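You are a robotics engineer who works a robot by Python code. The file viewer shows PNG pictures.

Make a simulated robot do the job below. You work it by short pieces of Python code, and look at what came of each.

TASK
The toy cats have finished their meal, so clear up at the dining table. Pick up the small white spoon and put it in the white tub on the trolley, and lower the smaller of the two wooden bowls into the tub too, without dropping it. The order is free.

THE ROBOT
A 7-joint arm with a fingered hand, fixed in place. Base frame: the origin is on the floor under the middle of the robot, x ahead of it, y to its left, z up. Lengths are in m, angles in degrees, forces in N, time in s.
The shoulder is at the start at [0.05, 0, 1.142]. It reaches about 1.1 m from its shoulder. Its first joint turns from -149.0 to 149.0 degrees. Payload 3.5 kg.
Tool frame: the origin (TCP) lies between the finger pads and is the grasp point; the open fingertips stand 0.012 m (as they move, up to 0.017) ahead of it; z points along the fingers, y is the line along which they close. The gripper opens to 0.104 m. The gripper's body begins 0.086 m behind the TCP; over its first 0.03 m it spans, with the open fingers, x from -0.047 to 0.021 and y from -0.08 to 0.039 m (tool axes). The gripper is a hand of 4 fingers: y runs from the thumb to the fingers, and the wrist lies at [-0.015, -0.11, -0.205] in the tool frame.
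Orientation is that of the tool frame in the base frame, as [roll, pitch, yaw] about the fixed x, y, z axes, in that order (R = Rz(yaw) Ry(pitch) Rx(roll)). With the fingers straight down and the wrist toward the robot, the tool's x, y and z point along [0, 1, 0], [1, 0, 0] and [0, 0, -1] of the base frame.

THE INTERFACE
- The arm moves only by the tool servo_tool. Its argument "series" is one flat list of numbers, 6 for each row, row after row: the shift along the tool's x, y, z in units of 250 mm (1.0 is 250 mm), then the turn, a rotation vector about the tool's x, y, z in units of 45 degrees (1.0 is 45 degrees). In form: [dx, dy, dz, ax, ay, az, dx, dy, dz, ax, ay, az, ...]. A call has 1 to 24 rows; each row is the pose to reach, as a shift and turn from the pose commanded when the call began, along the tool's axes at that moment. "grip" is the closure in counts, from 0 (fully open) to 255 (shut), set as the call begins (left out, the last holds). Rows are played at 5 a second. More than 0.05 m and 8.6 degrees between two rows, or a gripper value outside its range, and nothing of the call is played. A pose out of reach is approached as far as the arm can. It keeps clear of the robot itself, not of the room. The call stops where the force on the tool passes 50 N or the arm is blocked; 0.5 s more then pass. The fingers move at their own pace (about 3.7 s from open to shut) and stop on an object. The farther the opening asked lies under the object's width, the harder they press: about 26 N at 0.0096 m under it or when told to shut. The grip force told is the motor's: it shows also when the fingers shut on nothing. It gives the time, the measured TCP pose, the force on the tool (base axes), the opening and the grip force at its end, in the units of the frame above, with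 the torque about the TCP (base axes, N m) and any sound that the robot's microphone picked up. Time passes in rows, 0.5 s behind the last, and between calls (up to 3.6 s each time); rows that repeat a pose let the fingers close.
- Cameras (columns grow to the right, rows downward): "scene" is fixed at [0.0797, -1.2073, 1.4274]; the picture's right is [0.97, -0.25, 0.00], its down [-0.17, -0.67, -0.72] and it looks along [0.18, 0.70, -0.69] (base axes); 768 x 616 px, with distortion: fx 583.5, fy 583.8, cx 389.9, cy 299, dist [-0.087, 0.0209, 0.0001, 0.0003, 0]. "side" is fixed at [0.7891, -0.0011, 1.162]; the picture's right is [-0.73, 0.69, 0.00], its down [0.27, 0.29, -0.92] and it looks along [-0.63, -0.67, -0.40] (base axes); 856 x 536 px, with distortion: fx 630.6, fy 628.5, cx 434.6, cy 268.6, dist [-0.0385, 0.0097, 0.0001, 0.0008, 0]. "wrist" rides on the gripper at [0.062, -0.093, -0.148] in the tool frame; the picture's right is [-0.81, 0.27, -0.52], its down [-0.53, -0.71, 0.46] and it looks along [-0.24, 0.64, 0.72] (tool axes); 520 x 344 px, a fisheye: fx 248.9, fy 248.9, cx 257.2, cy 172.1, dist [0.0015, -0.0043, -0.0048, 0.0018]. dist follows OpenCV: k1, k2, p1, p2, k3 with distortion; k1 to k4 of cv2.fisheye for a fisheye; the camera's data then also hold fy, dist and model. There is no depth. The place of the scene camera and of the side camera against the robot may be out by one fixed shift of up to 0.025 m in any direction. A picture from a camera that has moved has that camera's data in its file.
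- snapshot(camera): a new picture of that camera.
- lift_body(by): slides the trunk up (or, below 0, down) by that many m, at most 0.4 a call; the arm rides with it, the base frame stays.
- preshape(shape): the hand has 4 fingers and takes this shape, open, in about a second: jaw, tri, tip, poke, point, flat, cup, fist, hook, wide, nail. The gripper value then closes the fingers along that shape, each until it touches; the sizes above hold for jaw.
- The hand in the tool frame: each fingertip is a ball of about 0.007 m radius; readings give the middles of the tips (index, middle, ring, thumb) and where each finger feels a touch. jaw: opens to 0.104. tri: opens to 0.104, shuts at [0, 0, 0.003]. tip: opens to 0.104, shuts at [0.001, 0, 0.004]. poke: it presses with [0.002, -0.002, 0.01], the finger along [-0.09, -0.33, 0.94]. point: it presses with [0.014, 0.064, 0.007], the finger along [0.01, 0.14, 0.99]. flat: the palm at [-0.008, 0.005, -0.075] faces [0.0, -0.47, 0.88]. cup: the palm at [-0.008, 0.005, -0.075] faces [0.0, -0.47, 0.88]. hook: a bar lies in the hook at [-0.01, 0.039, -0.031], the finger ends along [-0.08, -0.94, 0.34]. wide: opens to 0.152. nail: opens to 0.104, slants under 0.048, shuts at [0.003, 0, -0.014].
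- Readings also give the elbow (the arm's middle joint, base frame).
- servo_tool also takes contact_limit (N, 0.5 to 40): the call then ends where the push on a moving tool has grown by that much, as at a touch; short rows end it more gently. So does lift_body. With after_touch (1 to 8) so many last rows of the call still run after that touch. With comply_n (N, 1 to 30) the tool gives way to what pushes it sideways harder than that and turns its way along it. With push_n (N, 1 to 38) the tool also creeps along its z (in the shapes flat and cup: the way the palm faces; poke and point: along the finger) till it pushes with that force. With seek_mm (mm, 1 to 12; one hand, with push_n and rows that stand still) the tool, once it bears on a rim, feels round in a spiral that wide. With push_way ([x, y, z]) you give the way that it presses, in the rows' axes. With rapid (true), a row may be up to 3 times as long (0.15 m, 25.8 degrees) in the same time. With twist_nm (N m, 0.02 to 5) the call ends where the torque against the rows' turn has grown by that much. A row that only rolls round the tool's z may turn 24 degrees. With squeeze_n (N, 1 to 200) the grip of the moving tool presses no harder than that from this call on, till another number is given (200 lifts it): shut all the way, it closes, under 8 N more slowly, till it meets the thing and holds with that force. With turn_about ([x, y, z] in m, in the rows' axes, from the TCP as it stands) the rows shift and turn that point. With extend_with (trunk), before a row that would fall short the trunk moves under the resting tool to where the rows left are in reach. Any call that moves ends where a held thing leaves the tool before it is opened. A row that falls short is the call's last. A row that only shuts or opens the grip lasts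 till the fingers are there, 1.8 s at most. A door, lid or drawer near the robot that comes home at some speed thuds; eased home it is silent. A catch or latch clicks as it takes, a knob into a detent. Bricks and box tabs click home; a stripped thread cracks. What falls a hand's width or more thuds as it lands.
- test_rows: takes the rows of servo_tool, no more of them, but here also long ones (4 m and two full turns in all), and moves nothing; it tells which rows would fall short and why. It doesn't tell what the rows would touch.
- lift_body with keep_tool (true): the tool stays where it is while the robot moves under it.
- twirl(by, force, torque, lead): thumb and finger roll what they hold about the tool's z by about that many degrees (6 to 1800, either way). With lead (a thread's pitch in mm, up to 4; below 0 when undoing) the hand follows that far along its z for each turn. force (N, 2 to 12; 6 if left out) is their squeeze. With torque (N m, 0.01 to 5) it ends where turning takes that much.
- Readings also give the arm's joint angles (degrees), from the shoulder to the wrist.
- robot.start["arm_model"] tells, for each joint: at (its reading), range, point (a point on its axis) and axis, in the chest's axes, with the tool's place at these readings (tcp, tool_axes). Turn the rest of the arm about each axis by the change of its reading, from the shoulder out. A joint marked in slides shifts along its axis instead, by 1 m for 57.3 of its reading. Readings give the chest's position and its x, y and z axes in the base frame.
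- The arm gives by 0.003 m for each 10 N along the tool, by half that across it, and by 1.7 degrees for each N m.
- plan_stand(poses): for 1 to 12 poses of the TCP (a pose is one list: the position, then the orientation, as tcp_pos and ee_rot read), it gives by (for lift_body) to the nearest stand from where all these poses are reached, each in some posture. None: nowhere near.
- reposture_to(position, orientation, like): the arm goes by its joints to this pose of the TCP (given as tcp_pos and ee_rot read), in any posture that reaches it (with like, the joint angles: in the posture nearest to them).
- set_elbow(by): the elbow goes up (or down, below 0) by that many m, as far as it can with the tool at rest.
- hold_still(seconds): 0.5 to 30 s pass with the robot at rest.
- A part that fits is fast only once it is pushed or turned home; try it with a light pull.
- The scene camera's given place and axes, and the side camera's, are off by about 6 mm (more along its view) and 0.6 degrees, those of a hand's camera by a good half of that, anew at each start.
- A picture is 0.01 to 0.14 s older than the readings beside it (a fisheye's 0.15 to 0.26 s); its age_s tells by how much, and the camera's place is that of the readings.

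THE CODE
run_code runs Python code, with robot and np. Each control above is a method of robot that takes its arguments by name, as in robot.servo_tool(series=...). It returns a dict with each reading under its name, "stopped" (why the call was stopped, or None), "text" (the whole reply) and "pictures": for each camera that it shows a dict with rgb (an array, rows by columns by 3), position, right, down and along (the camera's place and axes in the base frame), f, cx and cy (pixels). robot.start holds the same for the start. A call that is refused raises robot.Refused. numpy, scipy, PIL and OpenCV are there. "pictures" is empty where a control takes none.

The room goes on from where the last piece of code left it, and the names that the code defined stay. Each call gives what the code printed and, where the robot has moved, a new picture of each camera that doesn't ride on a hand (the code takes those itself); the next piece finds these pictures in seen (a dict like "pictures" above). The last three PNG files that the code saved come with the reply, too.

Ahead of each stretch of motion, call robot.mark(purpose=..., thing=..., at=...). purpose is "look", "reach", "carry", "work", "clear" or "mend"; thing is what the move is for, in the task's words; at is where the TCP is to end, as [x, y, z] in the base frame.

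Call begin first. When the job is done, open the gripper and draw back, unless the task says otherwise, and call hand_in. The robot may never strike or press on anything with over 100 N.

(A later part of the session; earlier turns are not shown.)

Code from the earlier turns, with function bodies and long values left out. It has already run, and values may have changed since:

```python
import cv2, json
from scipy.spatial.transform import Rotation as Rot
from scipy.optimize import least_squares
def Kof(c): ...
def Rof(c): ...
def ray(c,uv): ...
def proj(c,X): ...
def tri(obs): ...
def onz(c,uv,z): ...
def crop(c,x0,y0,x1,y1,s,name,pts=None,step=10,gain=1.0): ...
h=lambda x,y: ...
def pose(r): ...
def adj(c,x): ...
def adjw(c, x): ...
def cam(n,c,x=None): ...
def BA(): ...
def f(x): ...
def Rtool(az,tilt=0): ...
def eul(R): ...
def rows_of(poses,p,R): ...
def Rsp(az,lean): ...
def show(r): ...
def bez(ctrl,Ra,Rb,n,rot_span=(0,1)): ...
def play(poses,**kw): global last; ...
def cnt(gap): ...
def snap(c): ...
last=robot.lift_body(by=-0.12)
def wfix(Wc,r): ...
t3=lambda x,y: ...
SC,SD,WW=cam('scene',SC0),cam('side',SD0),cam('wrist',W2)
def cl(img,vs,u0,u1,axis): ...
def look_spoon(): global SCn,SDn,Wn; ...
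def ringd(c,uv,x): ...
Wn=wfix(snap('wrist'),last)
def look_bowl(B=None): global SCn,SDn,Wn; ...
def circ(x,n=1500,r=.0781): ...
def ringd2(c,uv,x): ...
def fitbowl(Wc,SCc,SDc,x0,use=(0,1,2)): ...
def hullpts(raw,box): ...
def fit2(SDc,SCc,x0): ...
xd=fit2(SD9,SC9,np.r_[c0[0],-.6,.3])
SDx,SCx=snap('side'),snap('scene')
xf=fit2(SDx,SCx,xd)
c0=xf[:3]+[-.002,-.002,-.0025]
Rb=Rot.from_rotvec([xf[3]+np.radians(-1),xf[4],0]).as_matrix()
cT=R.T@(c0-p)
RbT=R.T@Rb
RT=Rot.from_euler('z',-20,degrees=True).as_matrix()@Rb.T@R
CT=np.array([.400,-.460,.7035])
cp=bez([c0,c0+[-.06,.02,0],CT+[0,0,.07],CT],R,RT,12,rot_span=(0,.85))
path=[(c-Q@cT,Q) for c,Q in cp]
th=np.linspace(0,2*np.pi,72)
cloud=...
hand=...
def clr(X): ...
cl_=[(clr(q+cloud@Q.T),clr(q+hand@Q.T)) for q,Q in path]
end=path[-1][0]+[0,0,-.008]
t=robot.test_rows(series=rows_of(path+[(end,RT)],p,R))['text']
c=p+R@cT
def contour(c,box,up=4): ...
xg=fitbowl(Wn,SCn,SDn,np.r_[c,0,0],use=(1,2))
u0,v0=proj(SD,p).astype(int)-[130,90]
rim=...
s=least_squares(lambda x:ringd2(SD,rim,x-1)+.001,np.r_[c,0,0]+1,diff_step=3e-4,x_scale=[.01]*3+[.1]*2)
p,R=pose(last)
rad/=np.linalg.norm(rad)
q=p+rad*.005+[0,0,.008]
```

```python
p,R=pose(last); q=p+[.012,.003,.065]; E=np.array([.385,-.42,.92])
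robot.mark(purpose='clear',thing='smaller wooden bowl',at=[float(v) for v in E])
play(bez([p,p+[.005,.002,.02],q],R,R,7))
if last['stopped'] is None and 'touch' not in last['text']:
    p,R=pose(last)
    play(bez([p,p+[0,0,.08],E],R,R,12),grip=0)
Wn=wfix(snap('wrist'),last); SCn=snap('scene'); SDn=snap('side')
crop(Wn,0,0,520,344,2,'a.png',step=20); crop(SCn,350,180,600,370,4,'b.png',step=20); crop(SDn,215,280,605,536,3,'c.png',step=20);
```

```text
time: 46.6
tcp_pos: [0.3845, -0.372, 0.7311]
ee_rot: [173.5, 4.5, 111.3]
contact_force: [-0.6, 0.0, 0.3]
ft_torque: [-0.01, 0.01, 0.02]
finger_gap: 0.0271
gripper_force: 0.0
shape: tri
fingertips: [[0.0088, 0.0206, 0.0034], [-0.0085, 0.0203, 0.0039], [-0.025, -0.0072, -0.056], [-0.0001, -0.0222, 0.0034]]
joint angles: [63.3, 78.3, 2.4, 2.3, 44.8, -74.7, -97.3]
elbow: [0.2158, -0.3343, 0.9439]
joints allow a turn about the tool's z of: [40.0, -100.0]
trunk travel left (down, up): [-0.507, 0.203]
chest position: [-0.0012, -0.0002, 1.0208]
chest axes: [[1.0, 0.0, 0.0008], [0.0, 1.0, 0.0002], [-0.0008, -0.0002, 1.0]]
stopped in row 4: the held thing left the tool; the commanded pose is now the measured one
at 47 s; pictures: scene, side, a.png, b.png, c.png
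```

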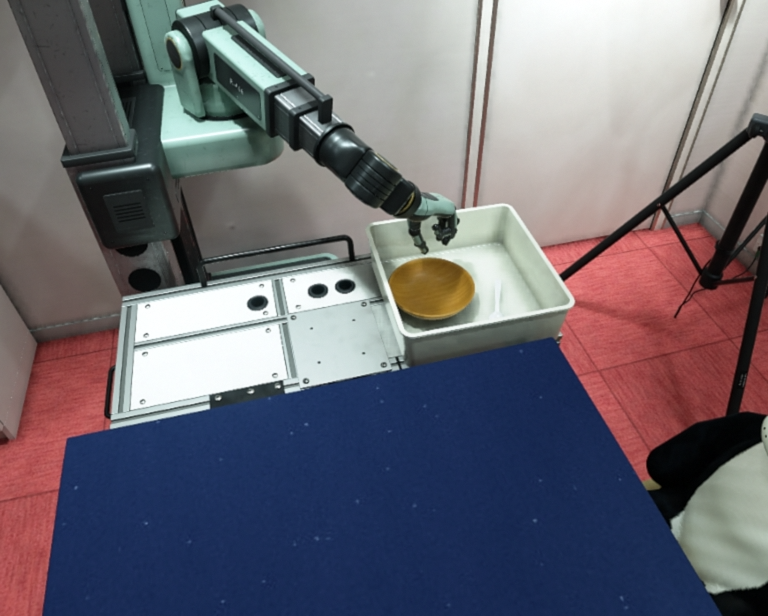

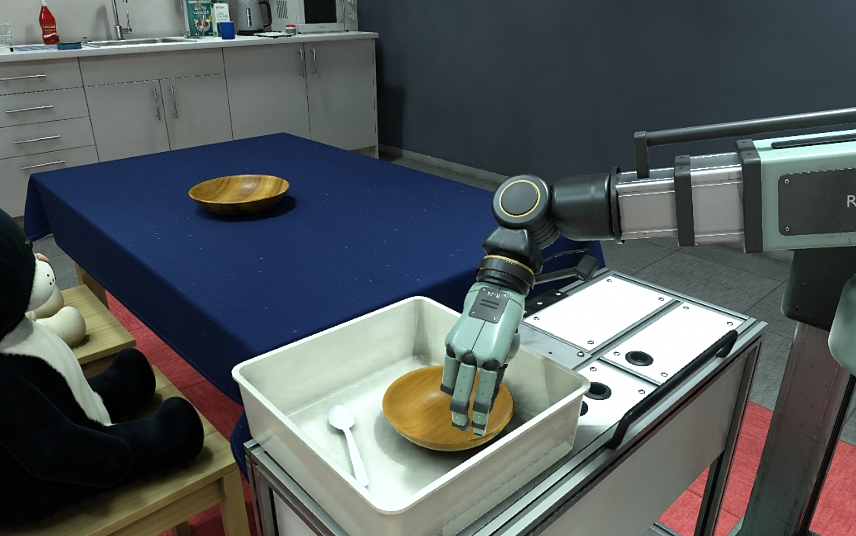

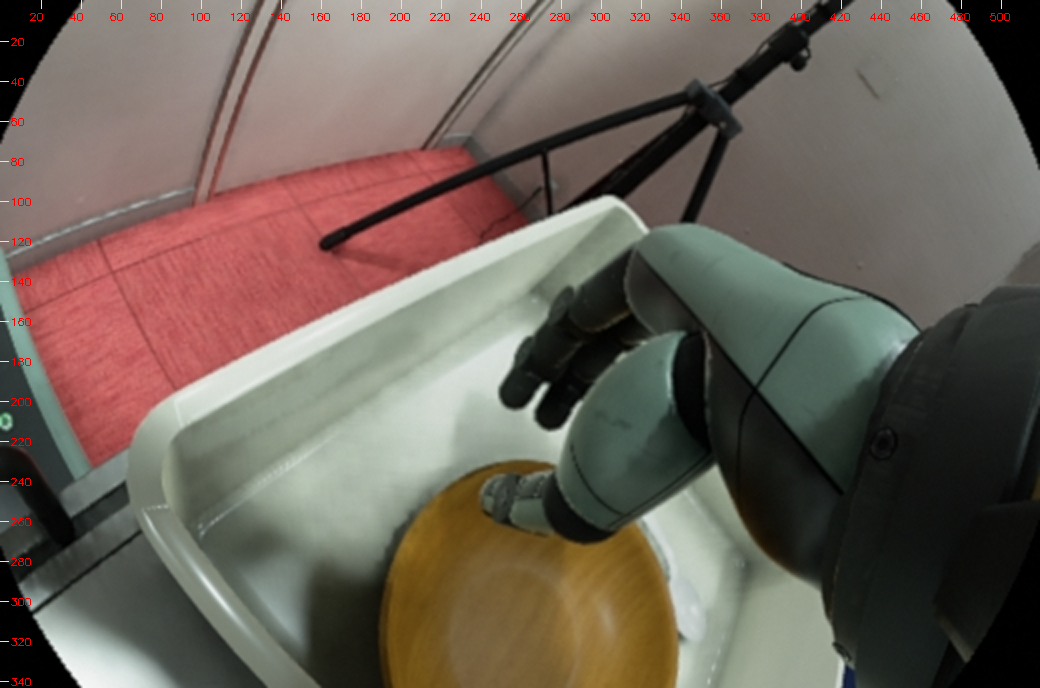

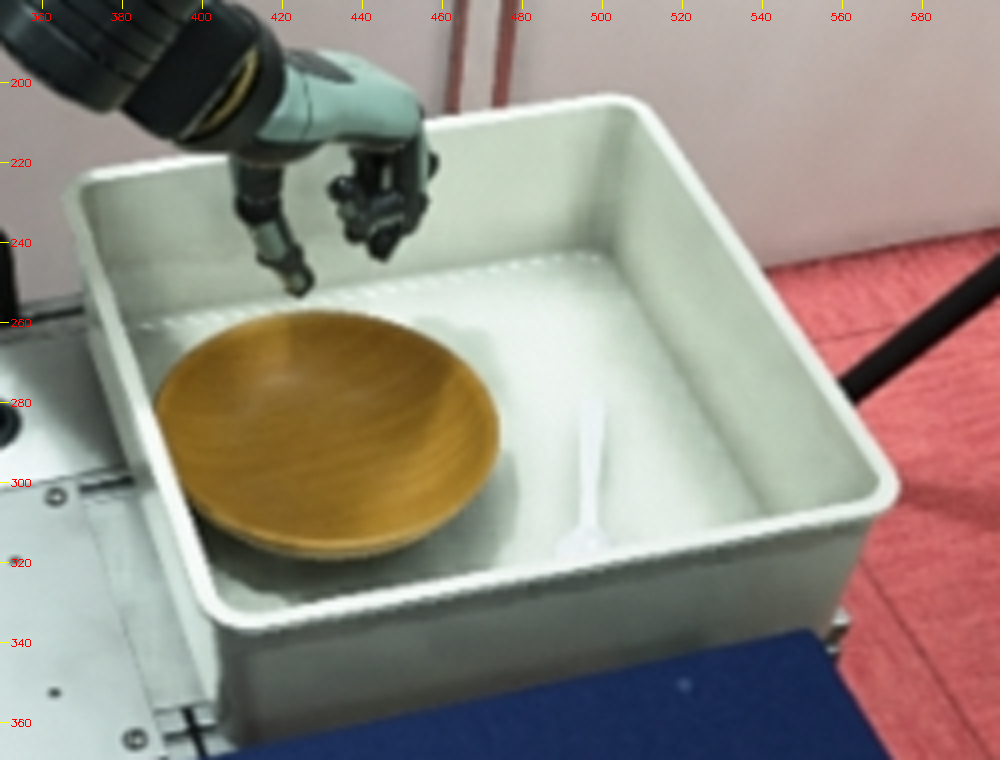

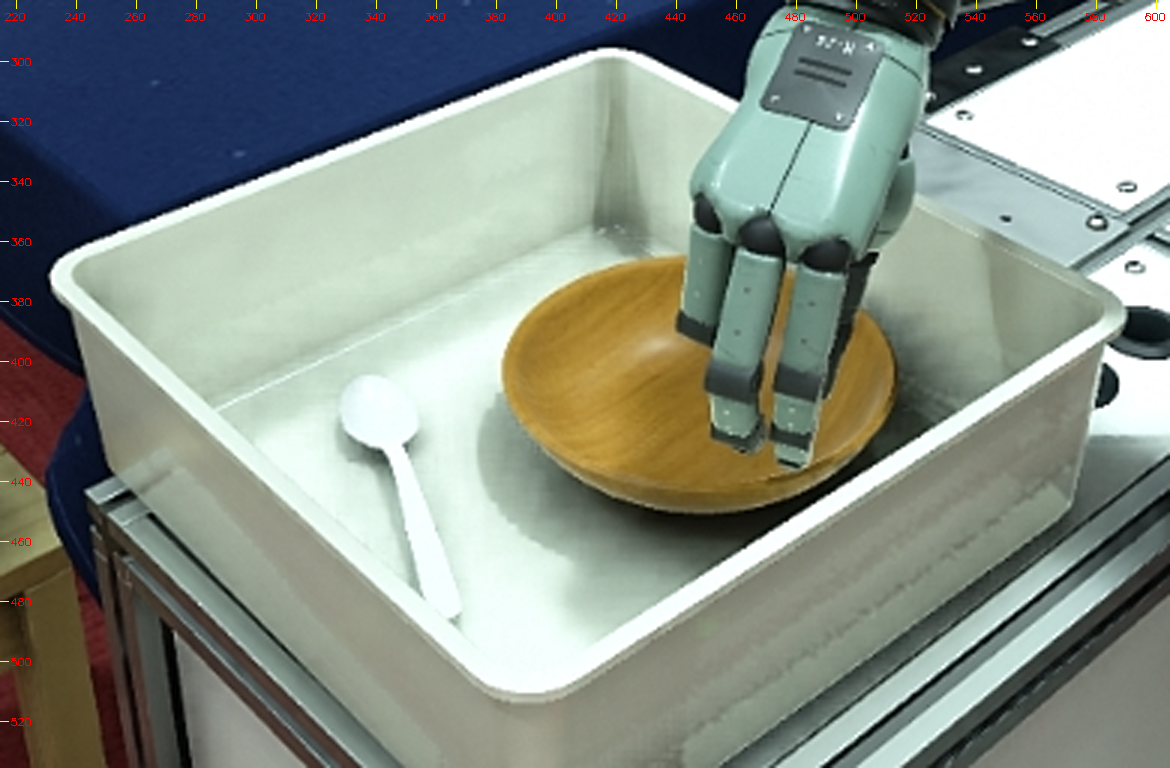

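```python
p,R=pose(last); E=np.array([.39,-.42,.91])
robot.mark(purpose='clear',thing='smaller wooden bowl',at=[float(v) for v in E])
play(bez([p,p+[.003,-.005,.09],E],R,R,13),grip=0)
SCn=snap('scene'); SDn=snap('side')
xh=fitbowl(Wn,SCn,SDn,np.array([.355,-.45,.693,0,0]),use=(1,2))
for k,a,b in (('A',h(1172,768),np.array([1123/3+214.5,312/3+279.5])),('C',h(458,745),np.array([51/3+214.5,275/3+279.5])),('B',h(765,1033),np.array([528/3+214.5,698/3+279.5]))):
    print('tub corner shift',k,(onz(SD,b,.747)-onz(SD,a,.747)).round(4))
crop(SCn,350,180,600,370,4,'b.png',step=20); crop(SDn,215,280,605,536,3,'c.png',step=20);
```

```text
time: 49.6
tcp_pos: [0.39, -0.4213, 0.9087]
ee_rot: [173.4, 4.5, 111.2]
contact_force: [0.0, 0.0, 0.2]
ft_torque: [0.0, 0.02, 0.0]
finger_gap: 0.1025
gripper_force: 0.0
shape: tri
fingertips: [[0.0087, 0.0595, 0.0029], [-0.0085, 0.0586, 0.0039], [-0.025, -0.0072, -0.056], [0.0, -0.0588, 0.0023]]
joint angles: [65.2, 98.8, 3.6, 3.5, 43.2, -90.8, -84.4]
elbow: [0.227, -0.3778, 1.0866]
joints allow a turn about the tool's z of: [190.0, -40.0]
trunk travel left (down, up): [-0.507, 0.203]
chest position: [-0.0012, -0.0003, 1.0208]
chest axes: [[1.0, 0.0, 0.0008], [0.0, 1.0, 0.0003], [-0.0008, -0.0003, 1.0]]
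centre [ 0.3563 -0.4494  0.6925] tilt [-0.1 -0.1] res 0.00023
tub corner shift A [-0.003   0.0021  0.    ]
tub corner shift C [-0.0035  0.0001  0.    ]
tub corner shift B [-0.0081  0.0012 -0.    ]
at 50 s; pictures: scene, side, b.png, c.png
```

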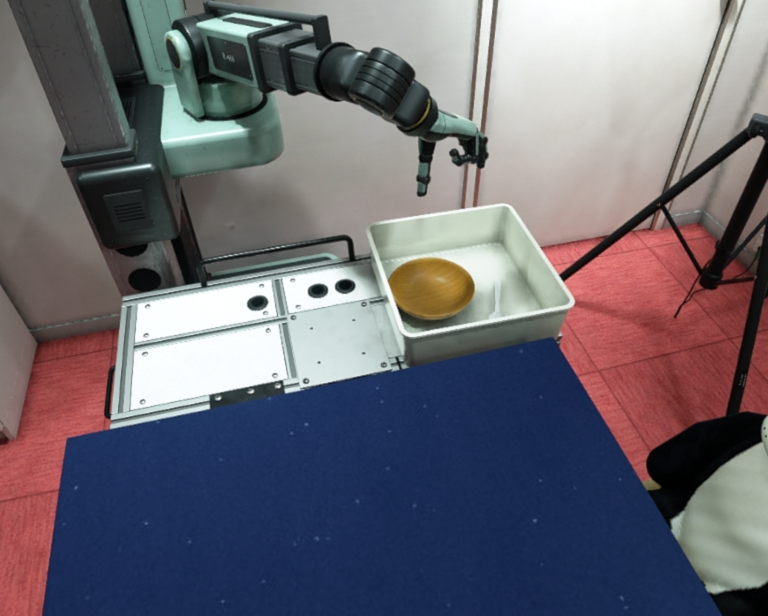

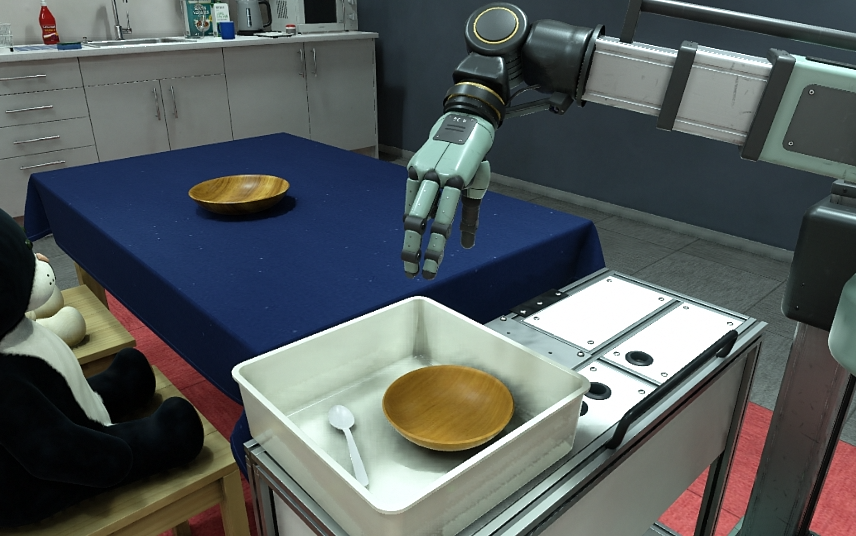

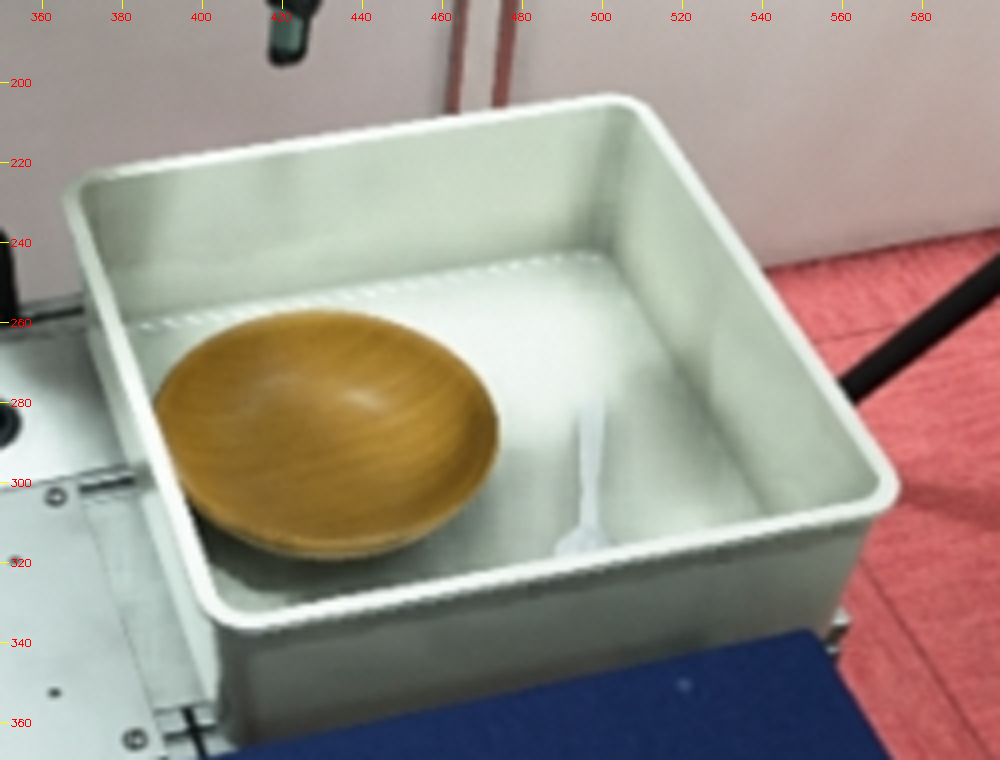

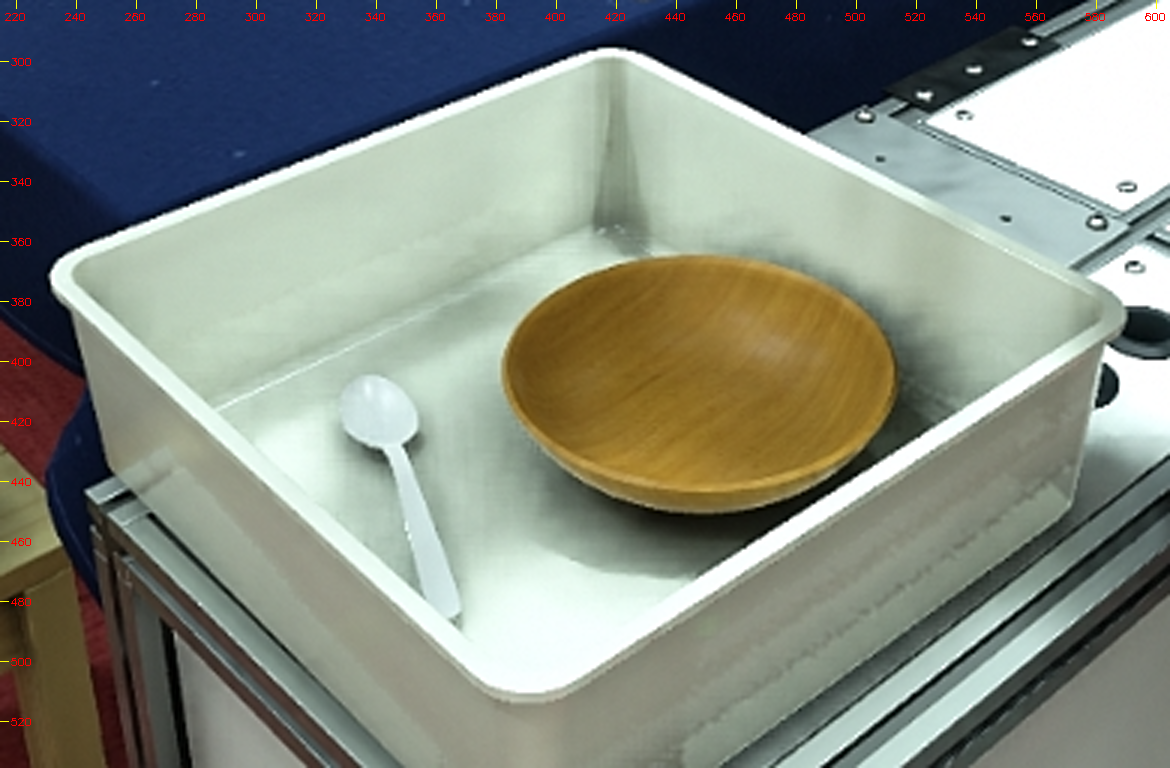

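Request:
hand_in()

```text
Handed in.
```

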